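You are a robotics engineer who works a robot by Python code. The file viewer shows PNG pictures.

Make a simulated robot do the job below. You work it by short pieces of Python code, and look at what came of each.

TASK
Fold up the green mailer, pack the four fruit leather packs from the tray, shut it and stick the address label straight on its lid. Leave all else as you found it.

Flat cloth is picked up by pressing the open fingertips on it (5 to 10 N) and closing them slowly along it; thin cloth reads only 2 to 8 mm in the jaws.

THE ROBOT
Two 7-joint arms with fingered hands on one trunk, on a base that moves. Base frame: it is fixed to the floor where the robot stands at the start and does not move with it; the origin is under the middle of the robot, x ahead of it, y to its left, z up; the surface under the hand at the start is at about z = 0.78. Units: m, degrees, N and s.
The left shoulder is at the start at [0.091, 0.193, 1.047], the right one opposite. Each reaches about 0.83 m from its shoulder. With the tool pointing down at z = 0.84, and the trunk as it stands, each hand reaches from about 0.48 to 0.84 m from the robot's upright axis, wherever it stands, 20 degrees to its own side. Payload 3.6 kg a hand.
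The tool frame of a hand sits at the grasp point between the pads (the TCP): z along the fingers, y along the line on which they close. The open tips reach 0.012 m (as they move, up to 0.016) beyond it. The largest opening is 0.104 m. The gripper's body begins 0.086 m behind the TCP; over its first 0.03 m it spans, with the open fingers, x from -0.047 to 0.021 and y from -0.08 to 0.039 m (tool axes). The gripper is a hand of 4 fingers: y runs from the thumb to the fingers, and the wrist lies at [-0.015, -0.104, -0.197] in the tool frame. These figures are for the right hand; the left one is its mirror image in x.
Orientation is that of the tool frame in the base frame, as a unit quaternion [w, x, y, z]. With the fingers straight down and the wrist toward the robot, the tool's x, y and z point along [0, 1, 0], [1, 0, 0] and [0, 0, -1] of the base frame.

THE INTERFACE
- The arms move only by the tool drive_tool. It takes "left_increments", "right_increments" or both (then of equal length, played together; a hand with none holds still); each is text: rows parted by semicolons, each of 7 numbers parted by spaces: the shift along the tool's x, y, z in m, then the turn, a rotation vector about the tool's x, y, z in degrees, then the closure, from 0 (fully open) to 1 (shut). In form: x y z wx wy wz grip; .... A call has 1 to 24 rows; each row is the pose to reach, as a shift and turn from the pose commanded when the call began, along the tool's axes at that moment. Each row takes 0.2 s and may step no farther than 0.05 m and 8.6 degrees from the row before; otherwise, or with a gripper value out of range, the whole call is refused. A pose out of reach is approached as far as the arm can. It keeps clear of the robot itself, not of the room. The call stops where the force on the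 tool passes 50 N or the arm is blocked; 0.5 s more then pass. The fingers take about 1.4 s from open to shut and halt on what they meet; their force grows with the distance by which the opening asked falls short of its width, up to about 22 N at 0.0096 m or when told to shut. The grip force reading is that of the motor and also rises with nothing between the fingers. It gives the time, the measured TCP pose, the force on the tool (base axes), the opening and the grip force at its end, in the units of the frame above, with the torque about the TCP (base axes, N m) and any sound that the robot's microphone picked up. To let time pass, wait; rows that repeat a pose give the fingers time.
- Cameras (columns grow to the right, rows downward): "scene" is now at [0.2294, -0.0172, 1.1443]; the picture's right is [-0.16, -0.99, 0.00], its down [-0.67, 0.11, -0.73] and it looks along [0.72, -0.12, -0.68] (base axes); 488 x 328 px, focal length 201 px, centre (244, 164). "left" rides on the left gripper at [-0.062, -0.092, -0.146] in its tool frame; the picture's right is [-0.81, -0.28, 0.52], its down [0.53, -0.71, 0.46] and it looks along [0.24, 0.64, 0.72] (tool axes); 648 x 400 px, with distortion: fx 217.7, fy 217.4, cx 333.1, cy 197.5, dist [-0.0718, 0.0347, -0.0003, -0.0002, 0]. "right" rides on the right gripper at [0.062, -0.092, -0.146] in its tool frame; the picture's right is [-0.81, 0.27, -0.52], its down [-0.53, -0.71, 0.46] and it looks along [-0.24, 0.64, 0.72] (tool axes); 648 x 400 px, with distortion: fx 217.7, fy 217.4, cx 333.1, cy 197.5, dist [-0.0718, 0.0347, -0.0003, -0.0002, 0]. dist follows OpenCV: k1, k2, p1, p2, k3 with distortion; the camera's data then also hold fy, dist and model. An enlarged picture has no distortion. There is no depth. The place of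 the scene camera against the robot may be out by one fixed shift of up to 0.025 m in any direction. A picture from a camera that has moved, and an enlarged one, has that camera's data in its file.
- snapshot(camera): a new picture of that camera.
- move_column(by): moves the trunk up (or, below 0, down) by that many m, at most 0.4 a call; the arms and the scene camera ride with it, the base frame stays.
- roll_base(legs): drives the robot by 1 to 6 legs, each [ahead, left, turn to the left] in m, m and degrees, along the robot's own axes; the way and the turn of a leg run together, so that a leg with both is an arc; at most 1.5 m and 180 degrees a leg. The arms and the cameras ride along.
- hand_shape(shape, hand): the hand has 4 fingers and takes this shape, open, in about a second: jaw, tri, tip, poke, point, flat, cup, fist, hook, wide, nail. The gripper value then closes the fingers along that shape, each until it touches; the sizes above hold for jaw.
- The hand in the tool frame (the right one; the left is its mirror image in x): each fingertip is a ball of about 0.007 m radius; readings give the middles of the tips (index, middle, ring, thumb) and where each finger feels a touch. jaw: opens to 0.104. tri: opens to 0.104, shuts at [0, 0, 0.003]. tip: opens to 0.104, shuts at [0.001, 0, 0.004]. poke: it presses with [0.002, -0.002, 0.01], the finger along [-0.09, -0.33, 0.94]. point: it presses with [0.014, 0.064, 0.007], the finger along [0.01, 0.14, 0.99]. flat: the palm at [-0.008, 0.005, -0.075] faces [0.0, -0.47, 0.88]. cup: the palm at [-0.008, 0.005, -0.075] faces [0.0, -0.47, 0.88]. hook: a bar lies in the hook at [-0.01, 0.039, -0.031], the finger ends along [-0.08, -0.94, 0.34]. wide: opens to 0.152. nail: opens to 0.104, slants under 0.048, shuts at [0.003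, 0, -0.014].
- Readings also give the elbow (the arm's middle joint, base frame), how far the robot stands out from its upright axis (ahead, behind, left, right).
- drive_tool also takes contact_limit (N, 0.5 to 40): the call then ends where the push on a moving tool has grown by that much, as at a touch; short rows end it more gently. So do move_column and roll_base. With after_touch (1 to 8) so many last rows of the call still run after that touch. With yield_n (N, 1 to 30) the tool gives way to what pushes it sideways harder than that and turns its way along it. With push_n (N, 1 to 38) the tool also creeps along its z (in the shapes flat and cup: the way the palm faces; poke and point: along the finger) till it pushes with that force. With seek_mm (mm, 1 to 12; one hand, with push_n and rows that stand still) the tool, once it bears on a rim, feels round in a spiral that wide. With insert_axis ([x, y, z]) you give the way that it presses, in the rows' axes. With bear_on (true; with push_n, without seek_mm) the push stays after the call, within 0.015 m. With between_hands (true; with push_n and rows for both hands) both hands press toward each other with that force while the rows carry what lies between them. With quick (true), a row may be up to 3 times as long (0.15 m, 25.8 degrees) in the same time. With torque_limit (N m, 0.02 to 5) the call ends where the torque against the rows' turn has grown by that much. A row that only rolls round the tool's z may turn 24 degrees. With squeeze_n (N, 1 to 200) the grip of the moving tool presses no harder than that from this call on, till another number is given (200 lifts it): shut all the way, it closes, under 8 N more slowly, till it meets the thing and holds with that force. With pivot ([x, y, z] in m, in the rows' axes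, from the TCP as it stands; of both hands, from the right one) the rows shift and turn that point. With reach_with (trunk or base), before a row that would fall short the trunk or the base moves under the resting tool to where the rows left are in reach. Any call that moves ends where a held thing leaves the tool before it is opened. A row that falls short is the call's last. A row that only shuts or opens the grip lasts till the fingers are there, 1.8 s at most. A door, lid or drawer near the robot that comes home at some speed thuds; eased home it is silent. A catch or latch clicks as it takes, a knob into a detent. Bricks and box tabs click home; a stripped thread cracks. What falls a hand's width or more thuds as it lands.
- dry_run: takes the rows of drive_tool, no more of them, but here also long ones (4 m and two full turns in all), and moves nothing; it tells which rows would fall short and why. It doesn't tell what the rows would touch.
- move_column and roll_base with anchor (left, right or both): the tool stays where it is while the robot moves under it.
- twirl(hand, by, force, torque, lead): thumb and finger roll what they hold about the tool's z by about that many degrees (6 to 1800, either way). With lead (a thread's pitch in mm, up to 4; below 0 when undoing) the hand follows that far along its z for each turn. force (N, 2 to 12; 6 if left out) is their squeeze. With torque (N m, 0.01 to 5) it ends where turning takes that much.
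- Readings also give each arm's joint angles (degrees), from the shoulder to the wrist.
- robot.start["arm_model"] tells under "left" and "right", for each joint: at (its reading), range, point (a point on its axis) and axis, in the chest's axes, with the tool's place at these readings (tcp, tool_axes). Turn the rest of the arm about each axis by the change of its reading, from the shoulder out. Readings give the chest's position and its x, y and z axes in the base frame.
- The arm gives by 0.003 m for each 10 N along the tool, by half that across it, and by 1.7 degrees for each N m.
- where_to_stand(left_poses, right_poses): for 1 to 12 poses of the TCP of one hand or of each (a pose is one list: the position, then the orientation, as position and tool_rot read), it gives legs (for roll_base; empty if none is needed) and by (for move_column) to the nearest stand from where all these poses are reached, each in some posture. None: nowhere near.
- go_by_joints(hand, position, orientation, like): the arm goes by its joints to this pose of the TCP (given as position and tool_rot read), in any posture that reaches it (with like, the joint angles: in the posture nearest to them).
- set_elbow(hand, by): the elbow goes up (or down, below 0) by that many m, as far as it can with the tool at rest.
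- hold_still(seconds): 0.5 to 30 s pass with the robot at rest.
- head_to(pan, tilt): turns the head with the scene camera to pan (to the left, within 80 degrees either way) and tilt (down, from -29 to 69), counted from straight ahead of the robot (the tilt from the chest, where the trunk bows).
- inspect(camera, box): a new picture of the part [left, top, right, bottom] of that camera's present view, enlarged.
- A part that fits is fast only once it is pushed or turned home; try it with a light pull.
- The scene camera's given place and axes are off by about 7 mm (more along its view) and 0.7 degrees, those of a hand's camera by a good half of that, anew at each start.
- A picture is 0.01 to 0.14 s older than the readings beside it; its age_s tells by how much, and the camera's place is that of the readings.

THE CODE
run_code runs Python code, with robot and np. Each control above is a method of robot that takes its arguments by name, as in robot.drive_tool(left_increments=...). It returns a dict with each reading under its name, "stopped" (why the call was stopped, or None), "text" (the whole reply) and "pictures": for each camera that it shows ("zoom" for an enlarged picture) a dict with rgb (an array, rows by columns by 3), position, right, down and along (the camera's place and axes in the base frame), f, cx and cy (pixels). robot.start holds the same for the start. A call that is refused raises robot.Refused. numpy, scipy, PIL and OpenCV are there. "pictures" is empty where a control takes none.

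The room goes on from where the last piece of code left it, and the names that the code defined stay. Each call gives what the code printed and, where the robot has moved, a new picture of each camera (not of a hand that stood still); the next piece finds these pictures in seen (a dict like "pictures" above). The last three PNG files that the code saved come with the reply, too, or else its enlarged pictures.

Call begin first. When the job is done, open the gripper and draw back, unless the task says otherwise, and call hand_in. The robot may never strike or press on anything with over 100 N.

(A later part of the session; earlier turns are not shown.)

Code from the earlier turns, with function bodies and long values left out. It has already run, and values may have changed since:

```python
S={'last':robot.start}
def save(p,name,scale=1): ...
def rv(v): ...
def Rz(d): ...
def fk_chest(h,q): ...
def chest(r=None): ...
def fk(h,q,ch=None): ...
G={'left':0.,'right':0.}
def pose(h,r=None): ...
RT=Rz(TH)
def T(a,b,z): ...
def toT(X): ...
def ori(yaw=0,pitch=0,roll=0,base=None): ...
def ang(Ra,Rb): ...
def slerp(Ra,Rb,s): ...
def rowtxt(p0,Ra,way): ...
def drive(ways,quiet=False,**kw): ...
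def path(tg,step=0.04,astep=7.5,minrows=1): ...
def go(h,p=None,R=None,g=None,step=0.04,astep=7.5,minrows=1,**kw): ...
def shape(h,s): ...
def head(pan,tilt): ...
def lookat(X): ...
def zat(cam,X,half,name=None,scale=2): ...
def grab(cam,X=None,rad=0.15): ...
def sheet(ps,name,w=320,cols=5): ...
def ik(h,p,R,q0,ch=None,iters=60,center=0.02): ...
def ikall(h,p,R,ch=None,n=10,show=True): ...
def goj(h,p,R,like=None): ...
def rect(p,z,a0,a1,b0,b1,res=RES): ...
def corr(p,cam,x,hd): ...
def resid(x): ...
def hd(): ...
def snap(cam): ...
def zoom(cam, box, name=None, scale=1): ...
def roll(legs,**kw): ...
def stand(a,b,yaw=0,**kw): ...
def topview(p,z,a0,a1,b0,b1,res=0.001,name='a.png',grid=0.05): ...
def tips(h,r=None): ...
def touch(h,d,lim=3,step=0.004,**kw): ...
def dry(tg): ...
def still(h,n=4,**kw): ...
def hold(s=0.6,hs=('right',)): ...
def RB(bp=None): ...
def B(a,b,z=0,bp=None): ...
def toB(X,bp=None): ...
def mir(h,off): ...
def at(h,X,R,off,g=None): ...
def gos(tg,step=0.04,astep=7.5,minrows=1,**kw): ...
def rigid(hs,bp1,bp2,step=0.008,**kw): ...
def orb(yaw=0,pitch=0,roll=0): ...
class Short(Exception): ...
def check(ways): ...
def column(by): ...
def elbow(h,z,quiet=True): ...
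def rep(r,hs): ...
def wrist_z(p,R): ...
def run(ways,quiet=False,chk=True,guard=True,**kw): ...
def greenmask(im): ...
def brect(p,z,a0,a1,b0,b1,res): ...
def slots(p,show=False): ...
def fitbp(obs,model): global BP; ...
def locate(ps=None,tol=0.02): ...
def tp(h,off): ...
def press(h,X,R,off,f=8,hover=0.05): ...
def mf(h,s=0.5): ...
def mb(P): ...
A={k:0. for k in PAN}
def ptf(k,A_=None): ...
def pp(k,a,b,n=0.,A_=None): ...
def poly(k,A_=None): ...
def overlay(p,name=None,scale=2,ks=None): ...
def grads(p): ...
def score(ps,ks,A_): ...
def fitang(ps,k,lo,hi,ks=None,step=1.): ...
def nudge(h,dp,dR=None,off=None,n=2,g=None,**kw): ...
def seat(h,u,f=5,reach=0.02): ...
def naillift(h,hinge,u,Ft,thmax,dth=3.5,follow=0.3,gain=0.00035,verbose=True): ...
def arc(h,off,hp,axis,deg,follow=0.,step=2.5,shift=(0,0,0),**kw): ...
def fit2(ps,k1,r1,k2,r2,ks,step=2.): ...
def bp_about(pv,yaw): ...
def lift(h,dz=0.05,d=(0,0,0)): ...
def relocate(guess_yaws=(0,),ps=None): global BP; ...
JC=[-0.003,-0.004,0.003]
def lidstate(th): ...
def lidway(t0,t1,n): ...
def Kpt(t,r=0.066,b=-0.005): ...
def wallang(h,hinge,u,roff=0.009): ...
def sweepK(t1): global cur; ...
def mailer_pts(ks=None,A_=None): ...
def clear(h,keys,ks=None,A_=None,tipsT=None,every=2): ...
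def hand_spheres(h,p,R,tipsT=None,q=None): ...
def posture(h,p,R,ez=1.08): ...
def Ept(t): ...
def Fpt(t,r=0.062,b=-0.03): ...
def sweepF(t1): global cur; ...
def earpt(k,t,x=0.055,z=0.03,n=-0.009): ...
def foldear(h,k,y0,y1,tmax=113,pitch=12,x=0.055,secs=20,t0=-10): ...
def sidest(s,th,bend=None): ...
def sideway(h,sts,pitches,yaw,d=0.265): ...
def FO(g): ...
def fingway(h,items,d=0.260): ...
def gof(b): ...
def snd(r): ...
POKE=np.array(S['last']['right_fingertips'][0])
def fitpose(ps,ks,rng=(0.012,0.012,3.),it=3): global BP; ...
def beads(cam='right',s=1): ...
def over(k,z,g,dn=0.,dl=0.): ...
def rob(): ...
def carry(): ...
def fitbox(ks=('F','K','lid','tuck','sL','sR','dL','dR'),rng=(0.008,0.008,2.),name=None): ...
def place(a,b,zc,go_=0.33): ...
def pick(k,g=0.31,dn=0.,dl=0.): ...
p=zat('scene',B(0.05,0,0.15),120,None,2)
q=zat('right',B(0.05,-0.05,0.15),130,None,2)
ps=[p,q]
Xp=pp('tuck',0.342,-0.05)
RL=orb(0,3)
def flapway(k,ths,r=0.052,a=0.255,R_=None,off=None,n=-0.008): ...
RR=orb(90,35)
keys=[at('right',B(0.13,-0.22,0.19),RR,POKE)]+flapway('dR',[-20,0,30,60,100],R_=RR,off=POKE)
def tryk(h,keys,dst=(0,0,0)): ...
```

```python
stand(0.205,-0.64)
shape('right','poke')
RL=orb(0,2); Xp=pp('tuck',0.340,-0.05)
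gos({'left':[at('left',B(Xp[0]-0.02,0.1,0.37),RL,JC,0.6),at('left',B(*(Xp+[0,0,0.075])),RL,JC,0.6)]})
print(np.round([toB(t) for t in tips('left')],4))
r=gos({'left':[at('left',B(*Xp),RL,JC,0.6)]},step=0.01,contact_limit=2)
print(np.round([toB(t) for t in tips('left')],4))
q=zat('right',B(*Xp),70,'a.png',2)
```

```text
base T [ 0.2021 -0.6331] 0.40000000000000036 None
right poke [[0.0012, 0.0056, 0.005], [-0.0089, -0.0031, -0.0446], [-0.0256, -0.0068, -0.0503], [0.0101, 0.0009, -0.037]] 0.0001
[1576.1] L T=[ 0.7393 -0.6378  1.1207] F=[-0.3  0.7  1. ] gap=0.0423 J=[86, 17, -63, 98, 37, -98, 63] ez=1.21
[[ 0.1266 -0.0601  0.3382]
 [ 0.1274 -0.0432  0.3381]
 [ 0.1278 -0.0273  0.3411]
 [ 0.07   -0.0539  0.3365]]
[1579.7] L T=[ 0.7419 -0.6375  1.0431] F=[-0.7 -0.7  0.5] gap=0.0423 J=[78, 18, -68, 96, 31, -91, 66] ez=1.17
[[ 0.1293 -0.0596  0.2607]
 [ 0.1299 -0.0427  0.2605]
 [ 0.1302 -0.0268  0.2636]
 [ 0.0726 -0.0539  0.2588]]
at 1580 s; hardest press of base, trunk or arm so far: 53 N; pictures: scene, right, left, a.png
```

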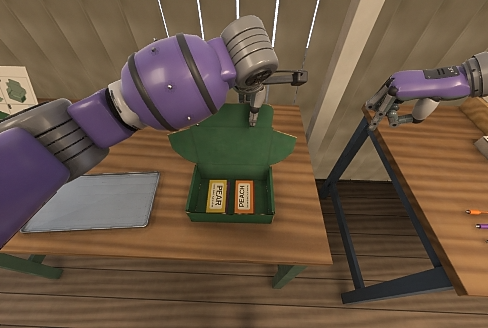

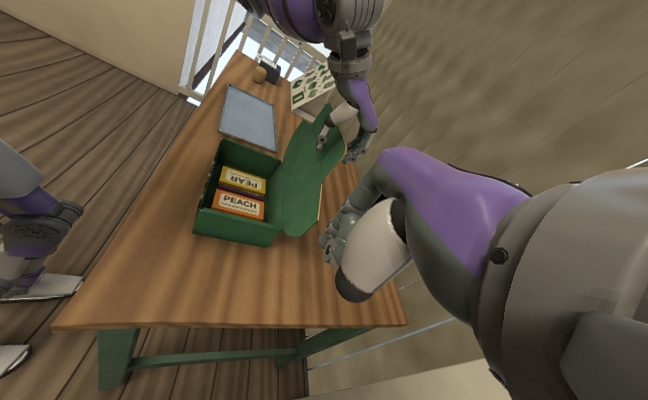

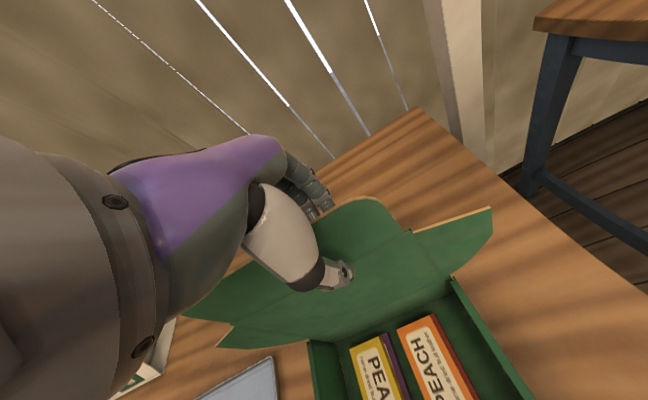

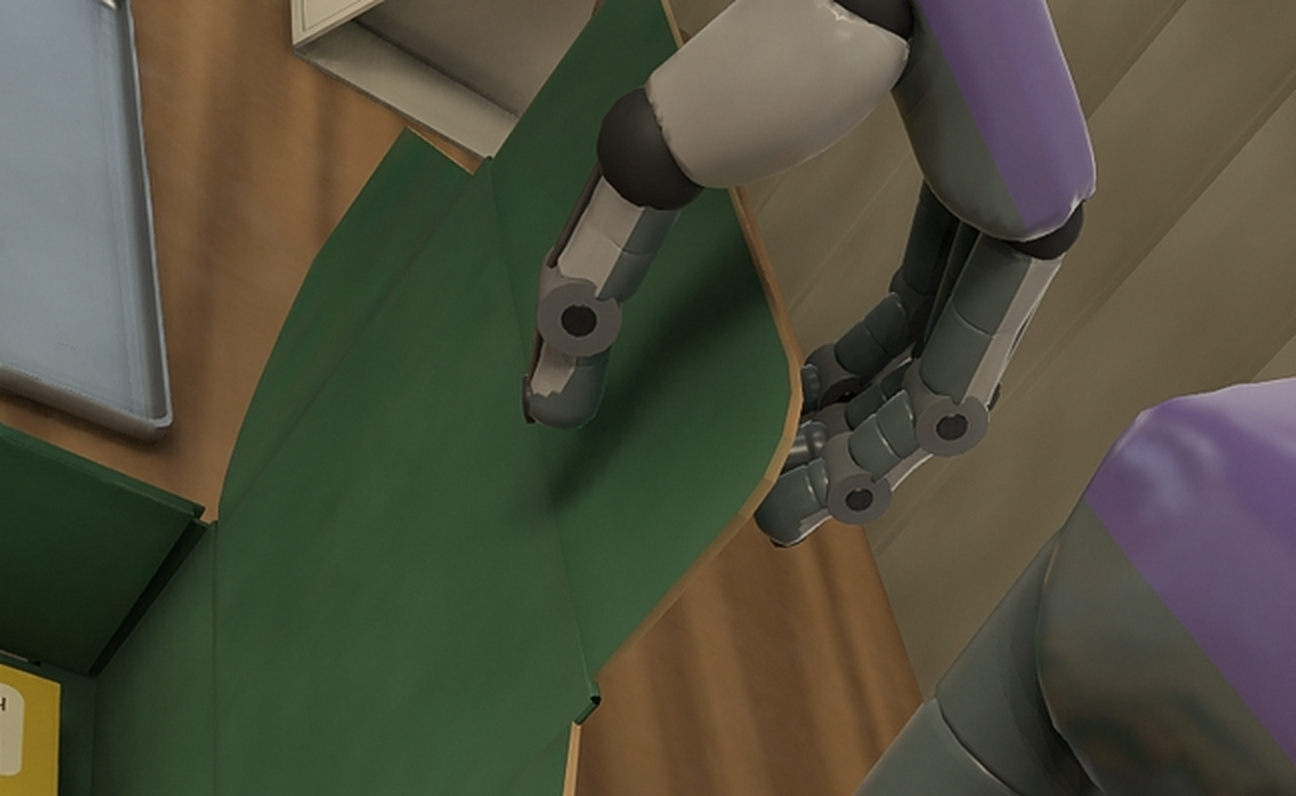

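```python
nudge('left',RB()@np.array([-0.003,0,0]))
r=go('left',g=1.0,minrows=8,squeeze_n=22); print(np.round([toB(t) for t in tips('left')],4))
r=touch('left',[0,0,-0.003],lim=2.5,step=0.001); print(mf('left'))
def tipoff(h,i=0):
    p,R=pose(h); return mir(h,R.T@(tips(h)[i]-p))
RR=orb(82,28); off=tipoff('right'); print(off)
k0=flapway('dR',[-16],r=0.056,a=0.258,R_=RR,off=off)[0]
keys=[(k0[0]+RB()@np.array([0.0,-0.07,0.09]),RR,None),(k0[0]+[0,0,0.055],RR,None),k0]
clear('right',keys,ks=['tuck','lid','dR'])
gos({'right':keys[:2]}); r=gos({'right':keys[2:]},step=0.01,contact_limit=2)
print(np.round([toB(t) for t in tips('right')],4))
q=zat('scene',B(0.08,-0.13,0.2),50,'a.png',2)
```

```text
[1583.4] L T=[ 0.7397 -0.6378  1.0423] Fm=[-0.1  0.   0.1] gap=0.0108 J=[78, 19, -68, 97, 31, -91, 66] ez=1.17 touch=imrt
[[ 0.1091 -0.0599  0.2604]
 [ 0.1094 -0.0442  0.2603]
 [ 0.1096 -0.027   0.2624]
 [ 0.0973 -0.0546  0.2628]]
[1584.5] L T=[ 0.7399 -0.6375  1.0427] F=[0.2 0.5 0.4] gap=0.0085 J=[78, 19, -68, 97, 31, -91, 66] ez=1.17 touch=imrt
   STOP stopped in row 3 (left hand): the force on the tool changed by as much as was asked; the commanded pose now li
[0.2056 0.7101 1.13  ]
[0.0025 0.0009 0.0037]
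right clearance (0.016, 'tip', 'dR', '7/8') joint margin 35
[1587.2] R T=[ 0.7569 -0.7497  1.0162] F=[-0.2 -0.3 -0.5] gap=0.0001 J=[64, 30, -37, 60, 109, -76, -77] ez=1.13
[1589.8] R T=[ 0.7541 -0.7512  0.9603] F=[ 0.1 -0.3 -0.2] gap=0.0001 J=[61, 27, -36, 52, 108, -75, -85] ez=1.12
[[ 0.1104 -0.1647  0.1775]
 [ 0.1171 -0.1944  0.2199]
 [ 0.1322 -0.2024  0.2259]
 [ 0.1037 -0.1885  0.2146]]
at 1590 s; hardest press of base, trunk or arm so far: 53 N; pictures: scene, right, left, a.png
```

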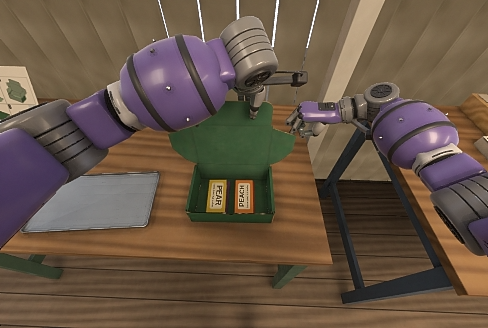

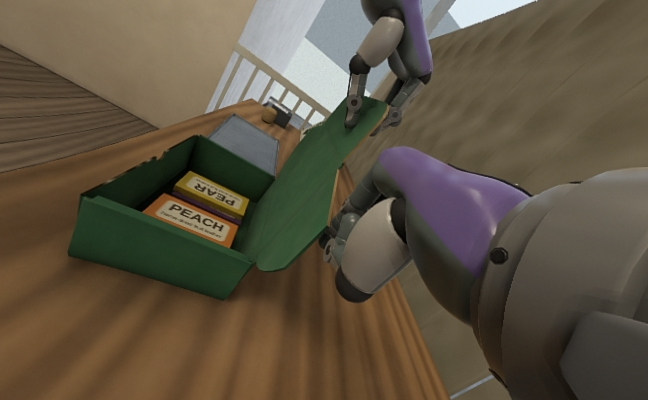

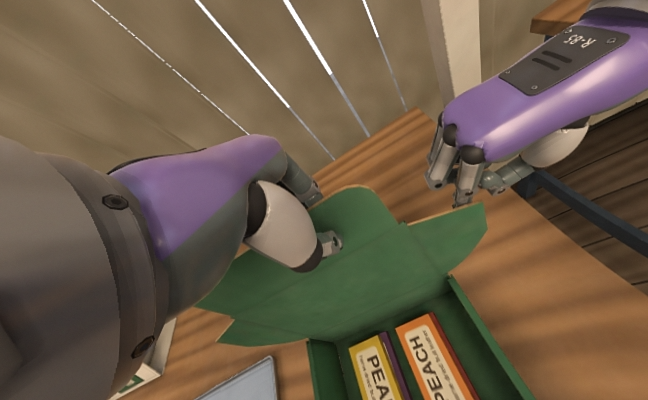

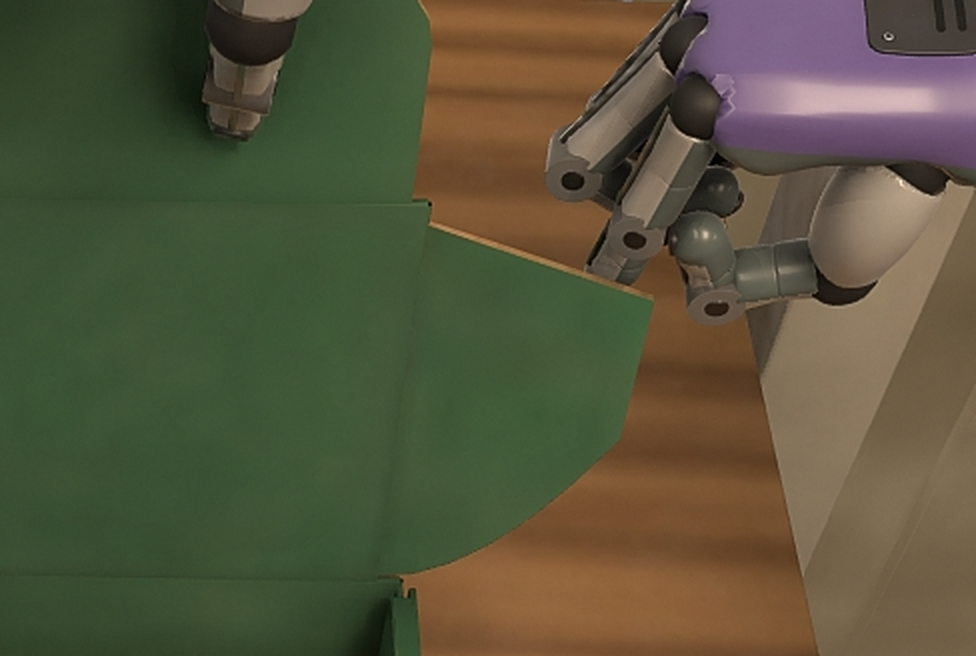

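```python
def sweep(k,t0,t1,R_,off,r=0.054,a=0.258,st=5,**kw):
    h='left' if k=='dL' else 'right'
    n=int(np.ceil(abs(t1-t0)/st)); ths=np.linspace(t0,t1,n+1)[1:]
    way=[(p,R,G[h]) for p,R,g in flapway(k,ths,r=r,a=a,R_=R_,off=off)]
    r_=drive({h:way},quiet=True,**kw); snd(r_)
    r_=robot.hold_still(seconds=0.5); S['last']=r_
    print(t1,'tip',np.round(toB(tips(h)[0]),4),'FR',np.round(np.array(r_['right_mean force'])@RB(),1),'FL',np.round(np.array(r_['left_mean force'])@RB(),1),r_.get(h+'_touch'))
pics=[]
for t0,t1 in ((-16,10),(10,25),(25,45)):
    sweep('dR',t0,t1,RR,off); pics.append(zat('scene',B(0.03,-0.05,0.15),90,None,2))
sheet(pics,'a.png',w=520,cols=3)
```

```text
10 tip [ 0.0894 -0.167   0.1789] FR [2.1 0.6 0. ] FL [-1.4  0.1  1.9] [[0.0115, 0.0089, -0.0199], None, None, None]
25 tip [ 0.0721 -0.1643  0.1826] FR [ 1.9  0.2 -0.3] FL [-1.7 -0.5 -0.1] [[0.0109, 0.0095, -0.0167], None, None, None]
45 tip [ 0.0577 -0.1566  0.1806] FR [ 1.  -1.7 -0.2] FL [-1.5  1.2 -0.2] [[0.0103, 0.0121, -0.0205], None, None, None]
at 1595 s; hardest press of base, trunk or arm so far: 53 N; pictures: scene, right, a.png
```

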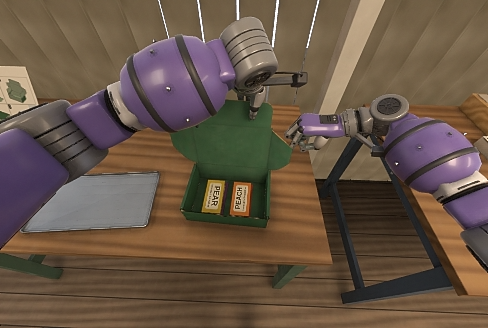

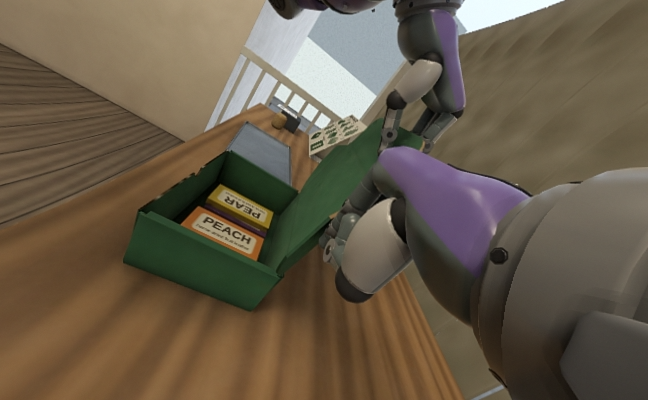

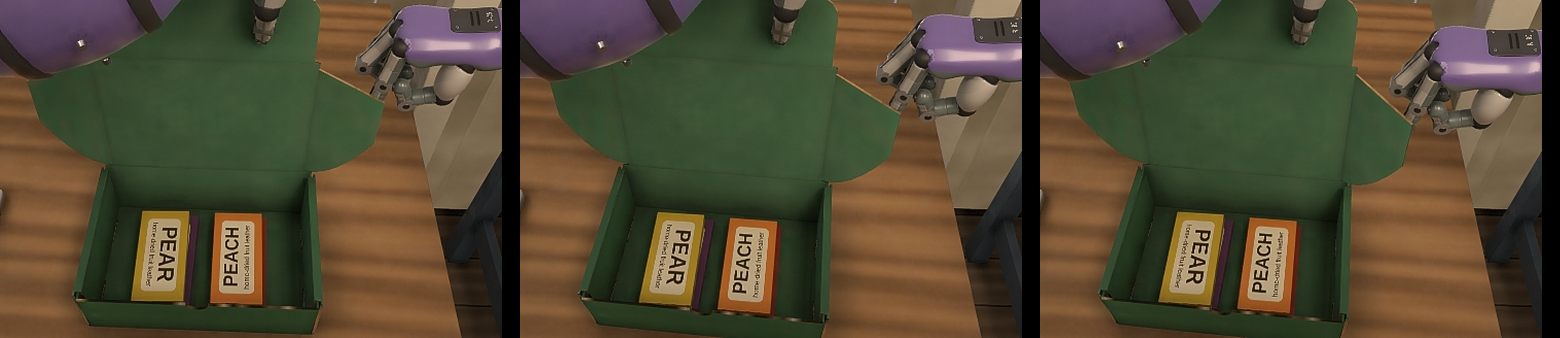

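```python
p=zat('scene',B(0.03,0,0.12),110,None,2)
fitpose([p],['F','sL','sR'],rng=(0.012,0.012,8.))
q=snap('left'); q2=snap('right')
fit2([p,q],'K',(82,90),'lid',(-10,10),['lid','K'],1.)
fitang([p,q],'dR',20,70)
overlay(p,'a.png',2)
print(np.round(toB(tips('right')[0]),4), np.round(pp('dR',0.258,-0.1115-0.054,-0.008),4))
```

```text
BP [ 0.6343 -0.5744 -3.3056]
K 85.0 lid -2.0
dR 40.0 peak/median 1.44
[ 0.0744 -0.1626  0.1806] [ 0.0702 -0.158   0.1821]
at 1595 s; hardest press of base, trunk or arm so far: 53 N; pictures: a.png
```

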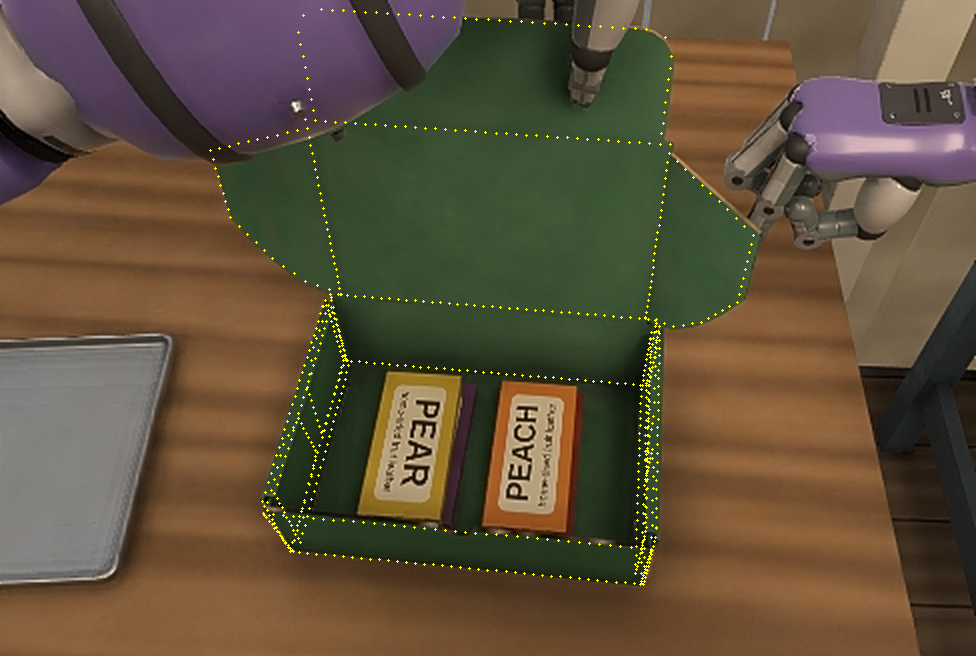

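```python
RR=orb(85,30)
pics=[]
for t0,t1 in ((38,60),(60,80),(80,97)):
    sweep('dR',t0,t1,RR,off,r=0.050,a=0.256); pics.append(zat('scene',B(0.03,-0.05,0.15),90,None,2))
p=zat('scene',B(0.03,0,0.12),110,None,2)
fitpose([p],['F','sL','sR'],rng=(0.012,0.012,5.))
q=snap('left')
fit2([p,q],'K',(82,90),'lid',(-10,10),['lid','K'],1.)
fitang([p,q],'dR',70,115)
overlay(p,'a.png',2)
```

```text
60 tip [ 0.0599 -0.1419  0.1814] FR [ 1.  -2.1 -0.7] FL [-0.9  2.   0.3] [[0.0048, 0.0101, 0.0036], None, None, None]
80 tip [ 0.0491 -0.1307  0.1824] FR [ 0.6 -1.2 -0.5] FL [-1.   2.3  0.3] [[0.006, 0.0066, 0.0032], None, None, None]
97 tip [ 0.049  -0.1147  0.1831] FR [ 0.1 -1.7 -0.1] FL [-0.6  2.8 -0. ] [[0.0044, 0.0045, 0.0103], None, None, None]
BP [ 0.6353 -0.5764 -4.    ]
K 90.0 lid 10.0
dR 87.0 peak/median 1.18
at 1601 s; hardest press of base, trunk or arm so far: 53 N; pictures: scene, right, a.png
```

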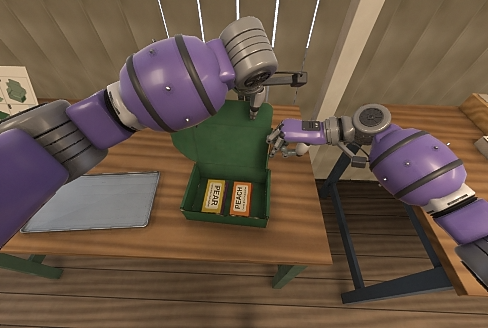

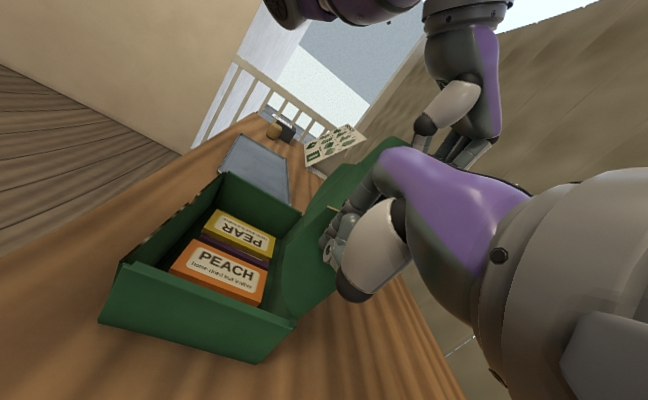

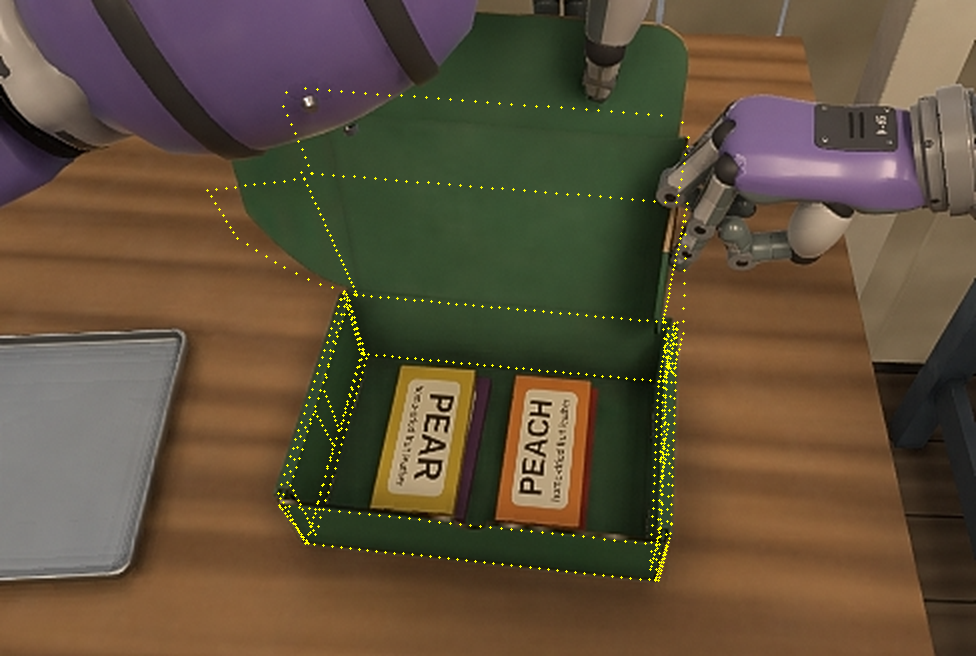

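```python
A.update(K=85,lid=-2,dR=97)
hold(2,['right'])
lift('right',0.0,(0.0,-0.05,0)); lift('right',0.03,(-0.02,-0.05,0))
hold(2,['left'])
p=zat('scene',B(0.03,0,0.12),110,None,2); q=snap('left')
fitang([p,q],'dR',40,100)
overlay(p,'a.png',2)
```

```text
[1602.9] R T=[ 0.6781 -0.6933  0.9655] Fm=[-0.  -1.8 -0.4] gap=0.0001 J=[46, 34, -36, 84, 105, -61, -70] ez=1.08 touch=i
[1607.2] L T=[ 0.7383 -0.6384  1.0441] Fm=[-0.3  0.3 -0.1] gap=0.007 J=[78, 19, -68, 97, 31, -91, 66] ez=1.17 touch=imrt
dR 67.0 peak/median 1.43
at 1607 s; hardest press of base, trunk or arm so far: 53 N; pictures: scene, right, a.png
```

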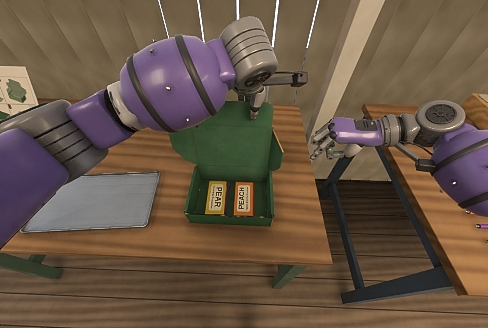

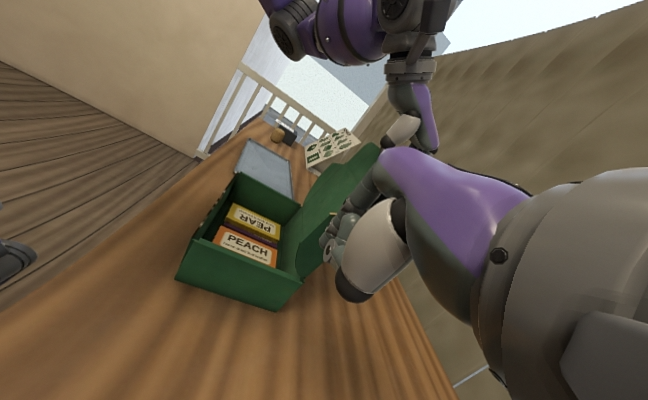

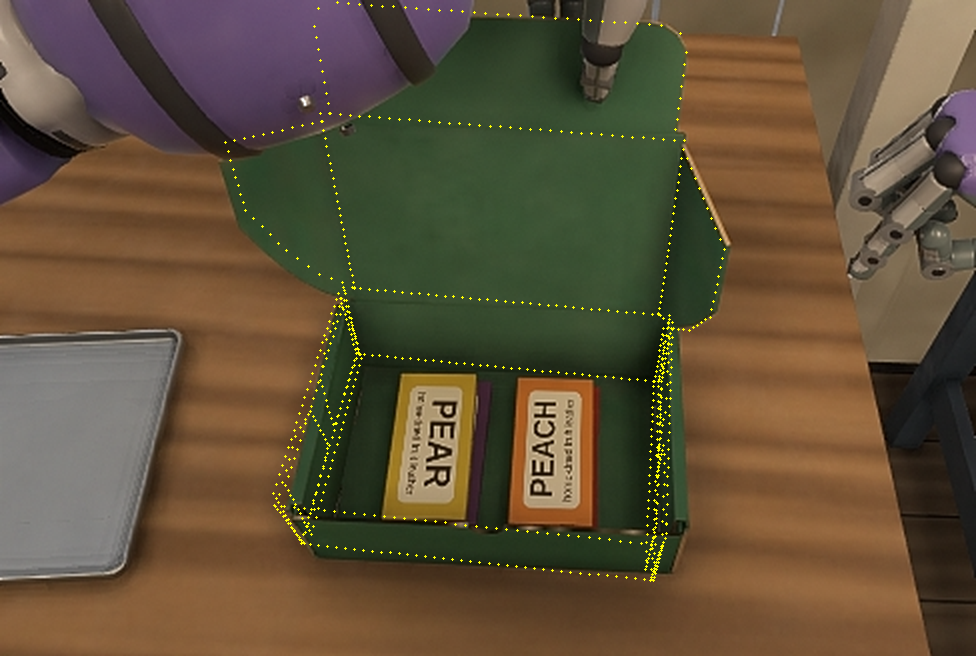

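```python
r=go('left',g=0.6,minrows=6); lift('left',0.08)
gos({'left':[at('left',B(0.03,0.1,0.38),orb(-20,10),JC),at('left',B(-0.05,0.2,0.3),orb(-70,20),JC)]})
gos({'right':[at('right',B(-0.04,-0.25,0.3),orb(60,20),JC)]})
stand(0.2,-0.535)
shape('left','poke'); shape('right','jaw')
lookat(B(0.05,0,0.14))
p=zat('scene',B(0.03,0,0.14),120,None,2); q=snap('left'); q2=snap('right')
fitpose([p],['F','sL','sR'],rng=(0.012,0.015,6.))
fit2([p,q,q2],'K',(83,90),'lid',(-8,5),['lid','K'],1.)
fitang([p,q,q2],'tuck',-15,15); fitang([p,q2],'dR',50,85); fitang([p,q],'dL',-10,15)
overlay(p,'a.png',2); overlay(q,'b.png',2)
```

```text
[1609.5] L T=[ 0.7384 -0.6385  1.0441] Fm=[-0.1  0.   0.2] gap=0.0407 J=[78, 19, -68, 97, 31, -91, 66] ez=1.17
[1616.3] L T=[ 0.5993 -0.3779  1.0857] F=[ 0.8  0.2 -0.3] gap=0.0413 J=[46, 80, -36, 104, 133, -60, -69] ez=1.24
[1617.7] R T=[ 0.5759 -0.8191  1.0844] F=[-0.2 -0.5  0.5] gap=0.0001 J=[24, 83, -18, 131, 99, -34, -23] ez=1.25
base T [ 0.2008 -0.5415] 0.20000000000000107 None
left poke [[-0.0029, 0.0036, 0.0043], [0.0097, -0.0038, -0.0408], [0.0249, -0.0065, -0.0502], [-0.0108, 0.0002, -0.0387]] 0.0004
right jaw [[0.0051, 0.0543, 0.0038], [-0.0107, 0.0559, 0.0042], [-0.0288, 0.0507, 0.0017], [0.0002, -0.0559, 0.003]] 0.096
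BP [ 0.6326 -0.5839 -1.    ]
K 89.0 lid -4.0
tuck -5.0 peak/median 1.2
dR 74.0 peak/median 1.35
dL 6.0 peak/median 1.08
at 1624 s; hardest press of base, trunk or arm so far: 53 N; pictures: scene, right, left, a.png, b.png
```

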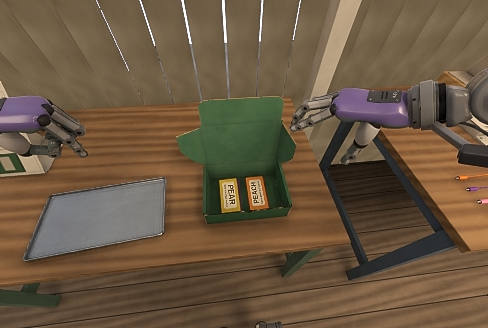

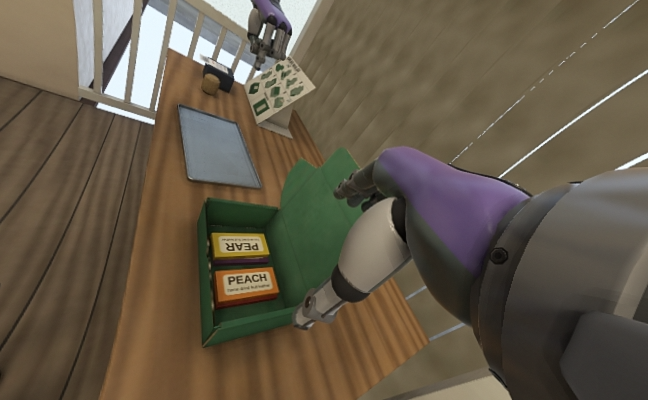

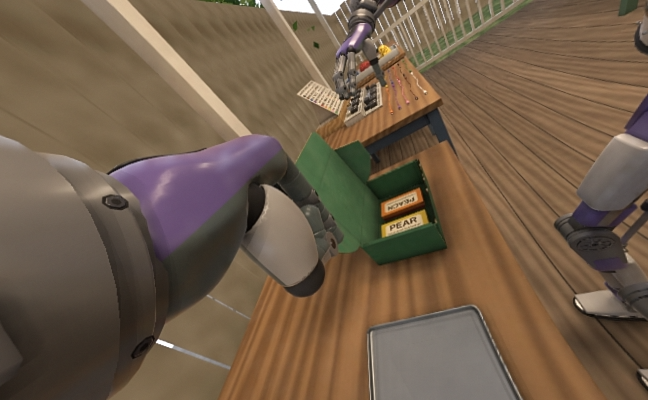

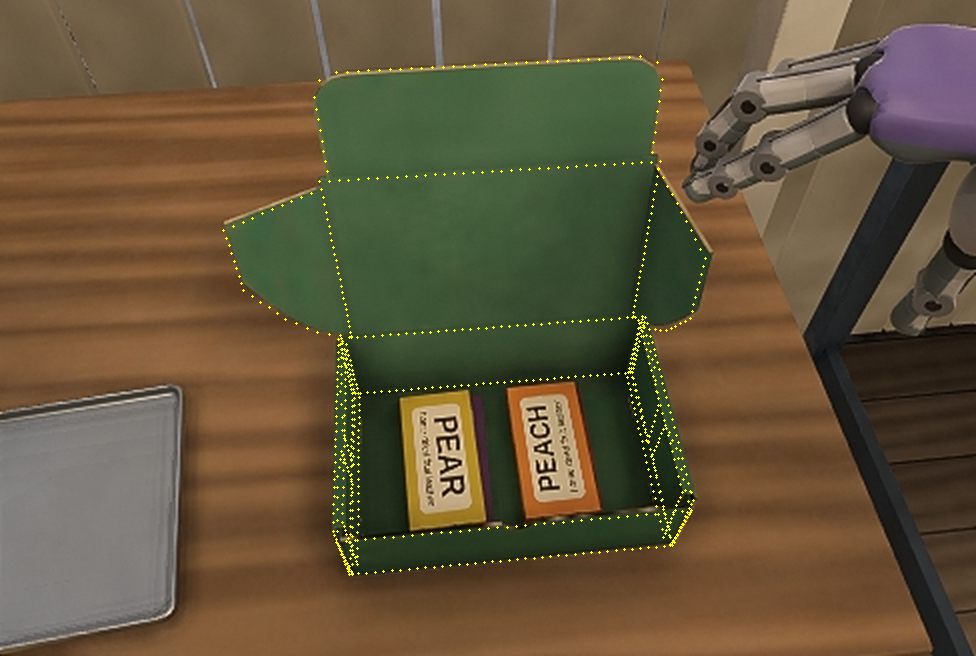

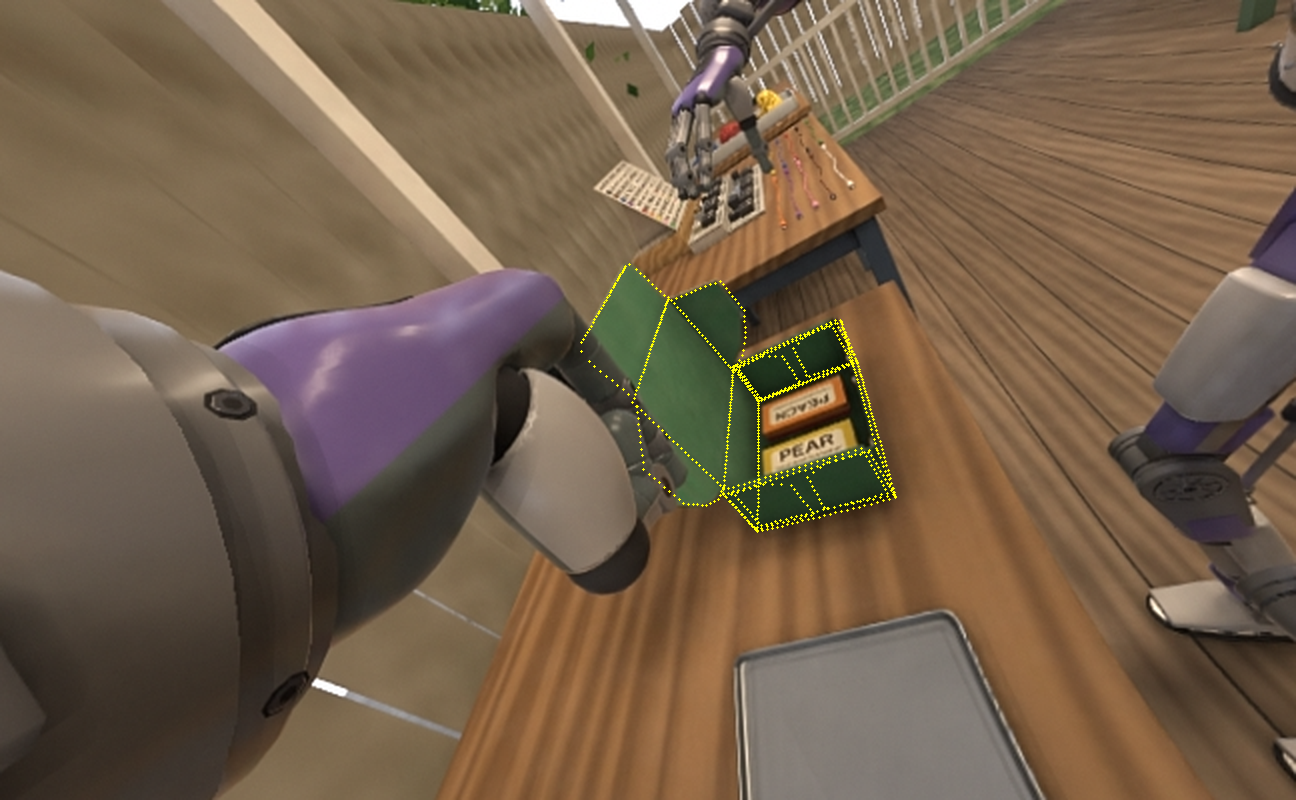

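```python
A['dL']=2
RH=orb(0,1); Xp=pp('tuck',0.340,0.05); print(Xp)
keys=[at('right',B(-0.01,-0.2,0.37),orb(30,10),JC,0.6),at('right',B(Xp[0]-0.02,-0.08,0.37),RH,JC,0.6),at('right',B(*(Xp+[-0.002,0,0.075])),RH,JC,0.6)]
clear('right',keys)
gos({'right':keys})
print(np.round([toB(t) for t in tips('right')],4))
r=gos({'right':[at('right',B(*(Xp+[-0.004,0,0])),RH,JC,0.6)]},step=0.01,contact_limit=2)
print(np.round([toB(t) for t in tips('right')],4))
assert not r['stopped']
r=go('right',g=1.0,minrows=10,squeeze_n=22); print(np.round([toB(t) for t in tips('right')],4))
print(mf('right',1.0))
RLp=orb(-84,30); offL=tipoff('left'); print(offL)
k0=flapway('dL',[-18],r=0.051,a=0.256,R_=RLp,off=offL)[0]
keys=[(k0[0]+RB()@np.array([-0.04,0.06,0.09]),RLp,None),(k0[0]+[0,0,0.06],RLp,None),k0]
clear('left',keys,ks=['tuck','lid','dL'])
```

```text
[0.0996 0.05   0.2606]
right clearance (0.055, 'tip', 'tuck', '12/13') joint margin 12
[1630.7] R T=[ 0.7352 -0.533   1.1185] F=[-0.5 -0.   0.1] gap=0.0417 J=[81, 14, -56, 97, 32, -102, 59] ez=1.18
[[0.1306 0.0583 0.3341]
 [0.1293 0.0422 0.335 ]
 [0.131  0.0258 0.3384]
 [0.072  0.0527 0.3357]]
[1634.1] R T=[ 0.7335 -0.5325  1.0436] F=[-0.2 -0.1 -0.5] gap=0.0417 J=[73, 16, -60, 97, 26, -95, 60] ez=1.14
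[[0.1288 0.0586 0.2592]
 [0.1275 0.0425 0.2602]
 [0.1291 0.0261 0.2637]
 [0.0703 0.0532 0.2608]]
[1639.0] R T=[ 0.7334 -0.5322  1.0435] Fm=[-0.1 -0.   0. ] gap=0.0049 J=[72, 16, -60, 97, 26, -95, 60] ez=1.14 touch=imrt
[[0.1069 0.0581 0.2609]
 [0.1085 0.0424 0.2605]
 [0.1075 0.0255 0.2637]
 [0.0948 0.0535 0.2628]]
[-0.2287  0.2574 -0.06  ]
[0.0019 0.0014 0.0028]
left clearance (0.012, 'tip', 'dL', '7/8') joint margin 37
at 1640 s; hardest press of base, trunk or arm so far: 53 N; pictures: scene, right
```

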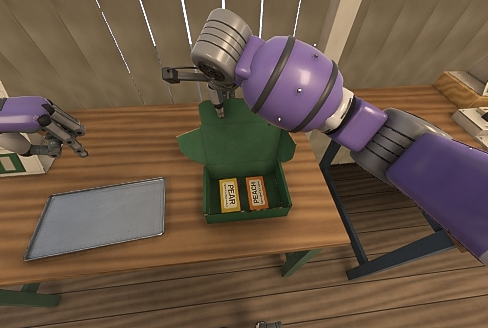

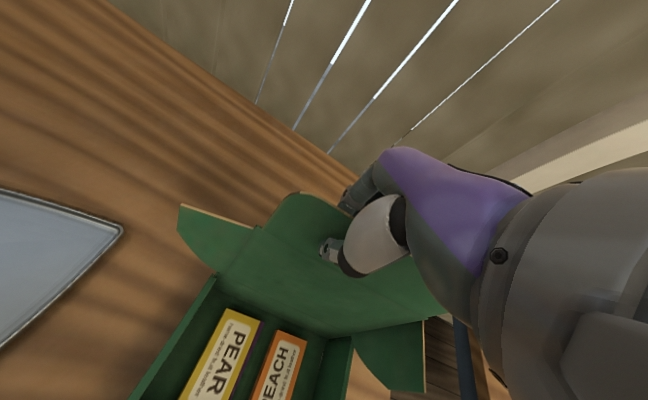

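```python
gos({'left':keys[:2]}); r=gos({'left':keys[2:]},step=0.01,contact_limit=2)
assert not r['stopped']
print(np.round([toB(t) for t in tips('left')],4))
for t0,t1 in ((-18,10),(10,25),(25,45)):
    sweep('dL',t0,t1,RLp,offL,r=0.051,a=0.256)
p=zat('scene',B(0.03,0,0.12),110,None,2)
fitpose([p],['F','sL','sR'],rng=(0.012,0.012,8.))
q=snap('right')
fit2([p,q],'K',(84,90),'lid',(-9,0),['lid','K'],1.)
fitang([p,q],'dL',20,70)
overlay(p,'a.png',2)
print(np.round(toB(tips('left')[0]),4), np.round(pp('dL',0.256,0.1115+0.051,-0.008),4))
```

```text
[1642.9] L T=[ 0.7467 -0.4261  1.0154] F=[-1.   0.   0.4] gap=0.0004 J=[67, 33, -46, 59, 119, -74, -81] ez=1.15
[1645.7] L T=[ 0.7503 -0.4252  0.9572] F=[-0.5 -0.6  0.1] gap=0.0004 J=[65, 27, -45, 47, 118, -75, -91] ez=1.13
[[0.1133 0.1579 0.1755]
 [0.1216 0.1878 0.216 ]
 [0.1361 0.1972 0.2215]
 [0.1066 0.1831 0.2112]]
10 tip [0.0899 0.1673 0.1783] FR [-1.8  1.4  0.2] FL [ 1.8 -0.1  0.4] [[-0.0107, 0.0083, -0.021], None, None, None]
25 tip [0.0727 0.1625 0.1772] FR [-2.   0.6  0.2] FL [1.8 0.5 0.2] [[-0.0112, 0.0093, -0.0214], None, None, None]
45 tip [0.0607 0.1556 0.1788] FR [-2.  -1.3 -0. ] FL [1.8 0.6 0.3] [[-0.0105, 0.0134, -0.0208], None, None, None]
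BP [ 0.6306 -0.5949  5.6667]
K 87.0 lid -3.0
dL 34.0 peak/median 1.78
[0.0814 0.1583 0.1788] [0.0721 0.1583 0.1793]
at 1651 s; hardest press of base, trunk or arm so far: 53 N; pictures: scene, left, a.png
```

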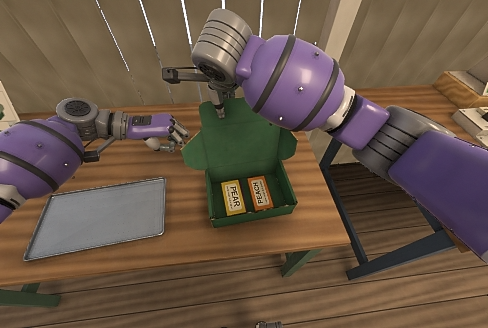

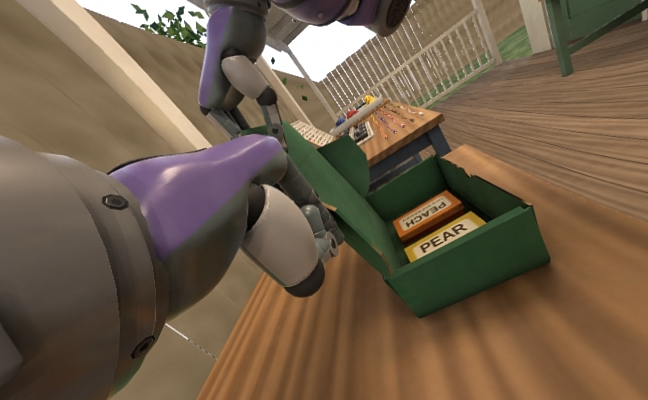

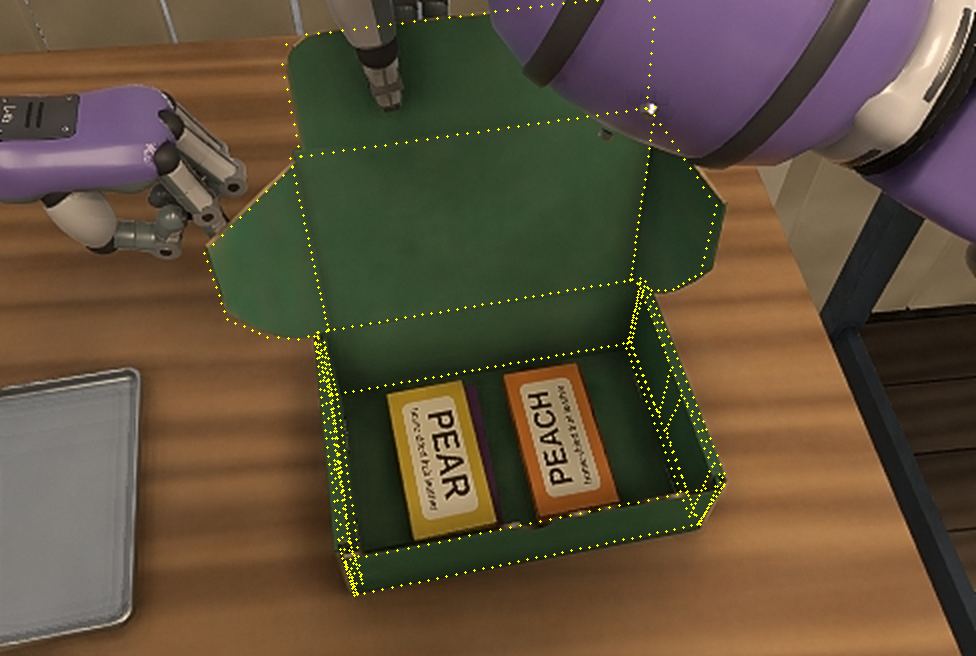

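```python
RLp=orb(-88,30)
for t0,t1 in ((30,60),(60,80),(80,98)):
    sweep('dL',t0,t1,RLp,offL,r=0.050,a=0.256)
p1=zat('scene',B(0.03,0,0.12),110,'b.png',2)
hold(2,['left'])
lift('left',0.0,(0.0,0.05,0)); lift('left',0.03,(-0.02,0.05,0))
hold(2,['right'])
p=zat('scene',B(0.03,0,0.12),110,None,2); q=snap('right')
fitpose([p],['F','sL','sR'],rng=(0.012,0.012,8.))
fitang([p,q],'dL',50,100)
overlay(p,'a.png',2)
```

```text
60 tip [0.0536 0.1511 0.1792] FR [-1.3 -2.   0.1] FL [ 0.3  1.9 -0.6] [[-0.008, 0.0131, -0.0207], None, None, None]
80 tip [0.0423 0.134  0.1797] FR [-0.9 -1.9  0.4] FL [0.2 1.7 0.2] [[-0.0062, 0.01, -0.0122], None, None, None]
98 tip [0.0424 0.1186 0.1808] FR [-0.6 -1.7  0.4] FL [0.9 1.7 0. ] [[-0.0037, 0.0098, -0.0107], None, None, None]
[1659.0] L T=[ 0.665  -0.4762  0.9646] Fm=[0.2 1.3 0.1] gap=0.0004 J=[50, 40, -46, 86, 114, -56, -73] ez=1.10 touch=i
[1663.7] R T=[ 0.7333 -0.534   1.044 ] Fm=[-0.3 -1.3  0.1] gap=0.0028 J=[73, 16, -61, 97, 27, -95, 61] ez=1.15 touch=imrt
BP [ 0.641  -0.5829  6.1111]
dL 73.0 peak/median 1.31
at 1664 s; hardest press of base, trunk or arm so far: 53 N; pictures: scene, left, b.png, a.png
```

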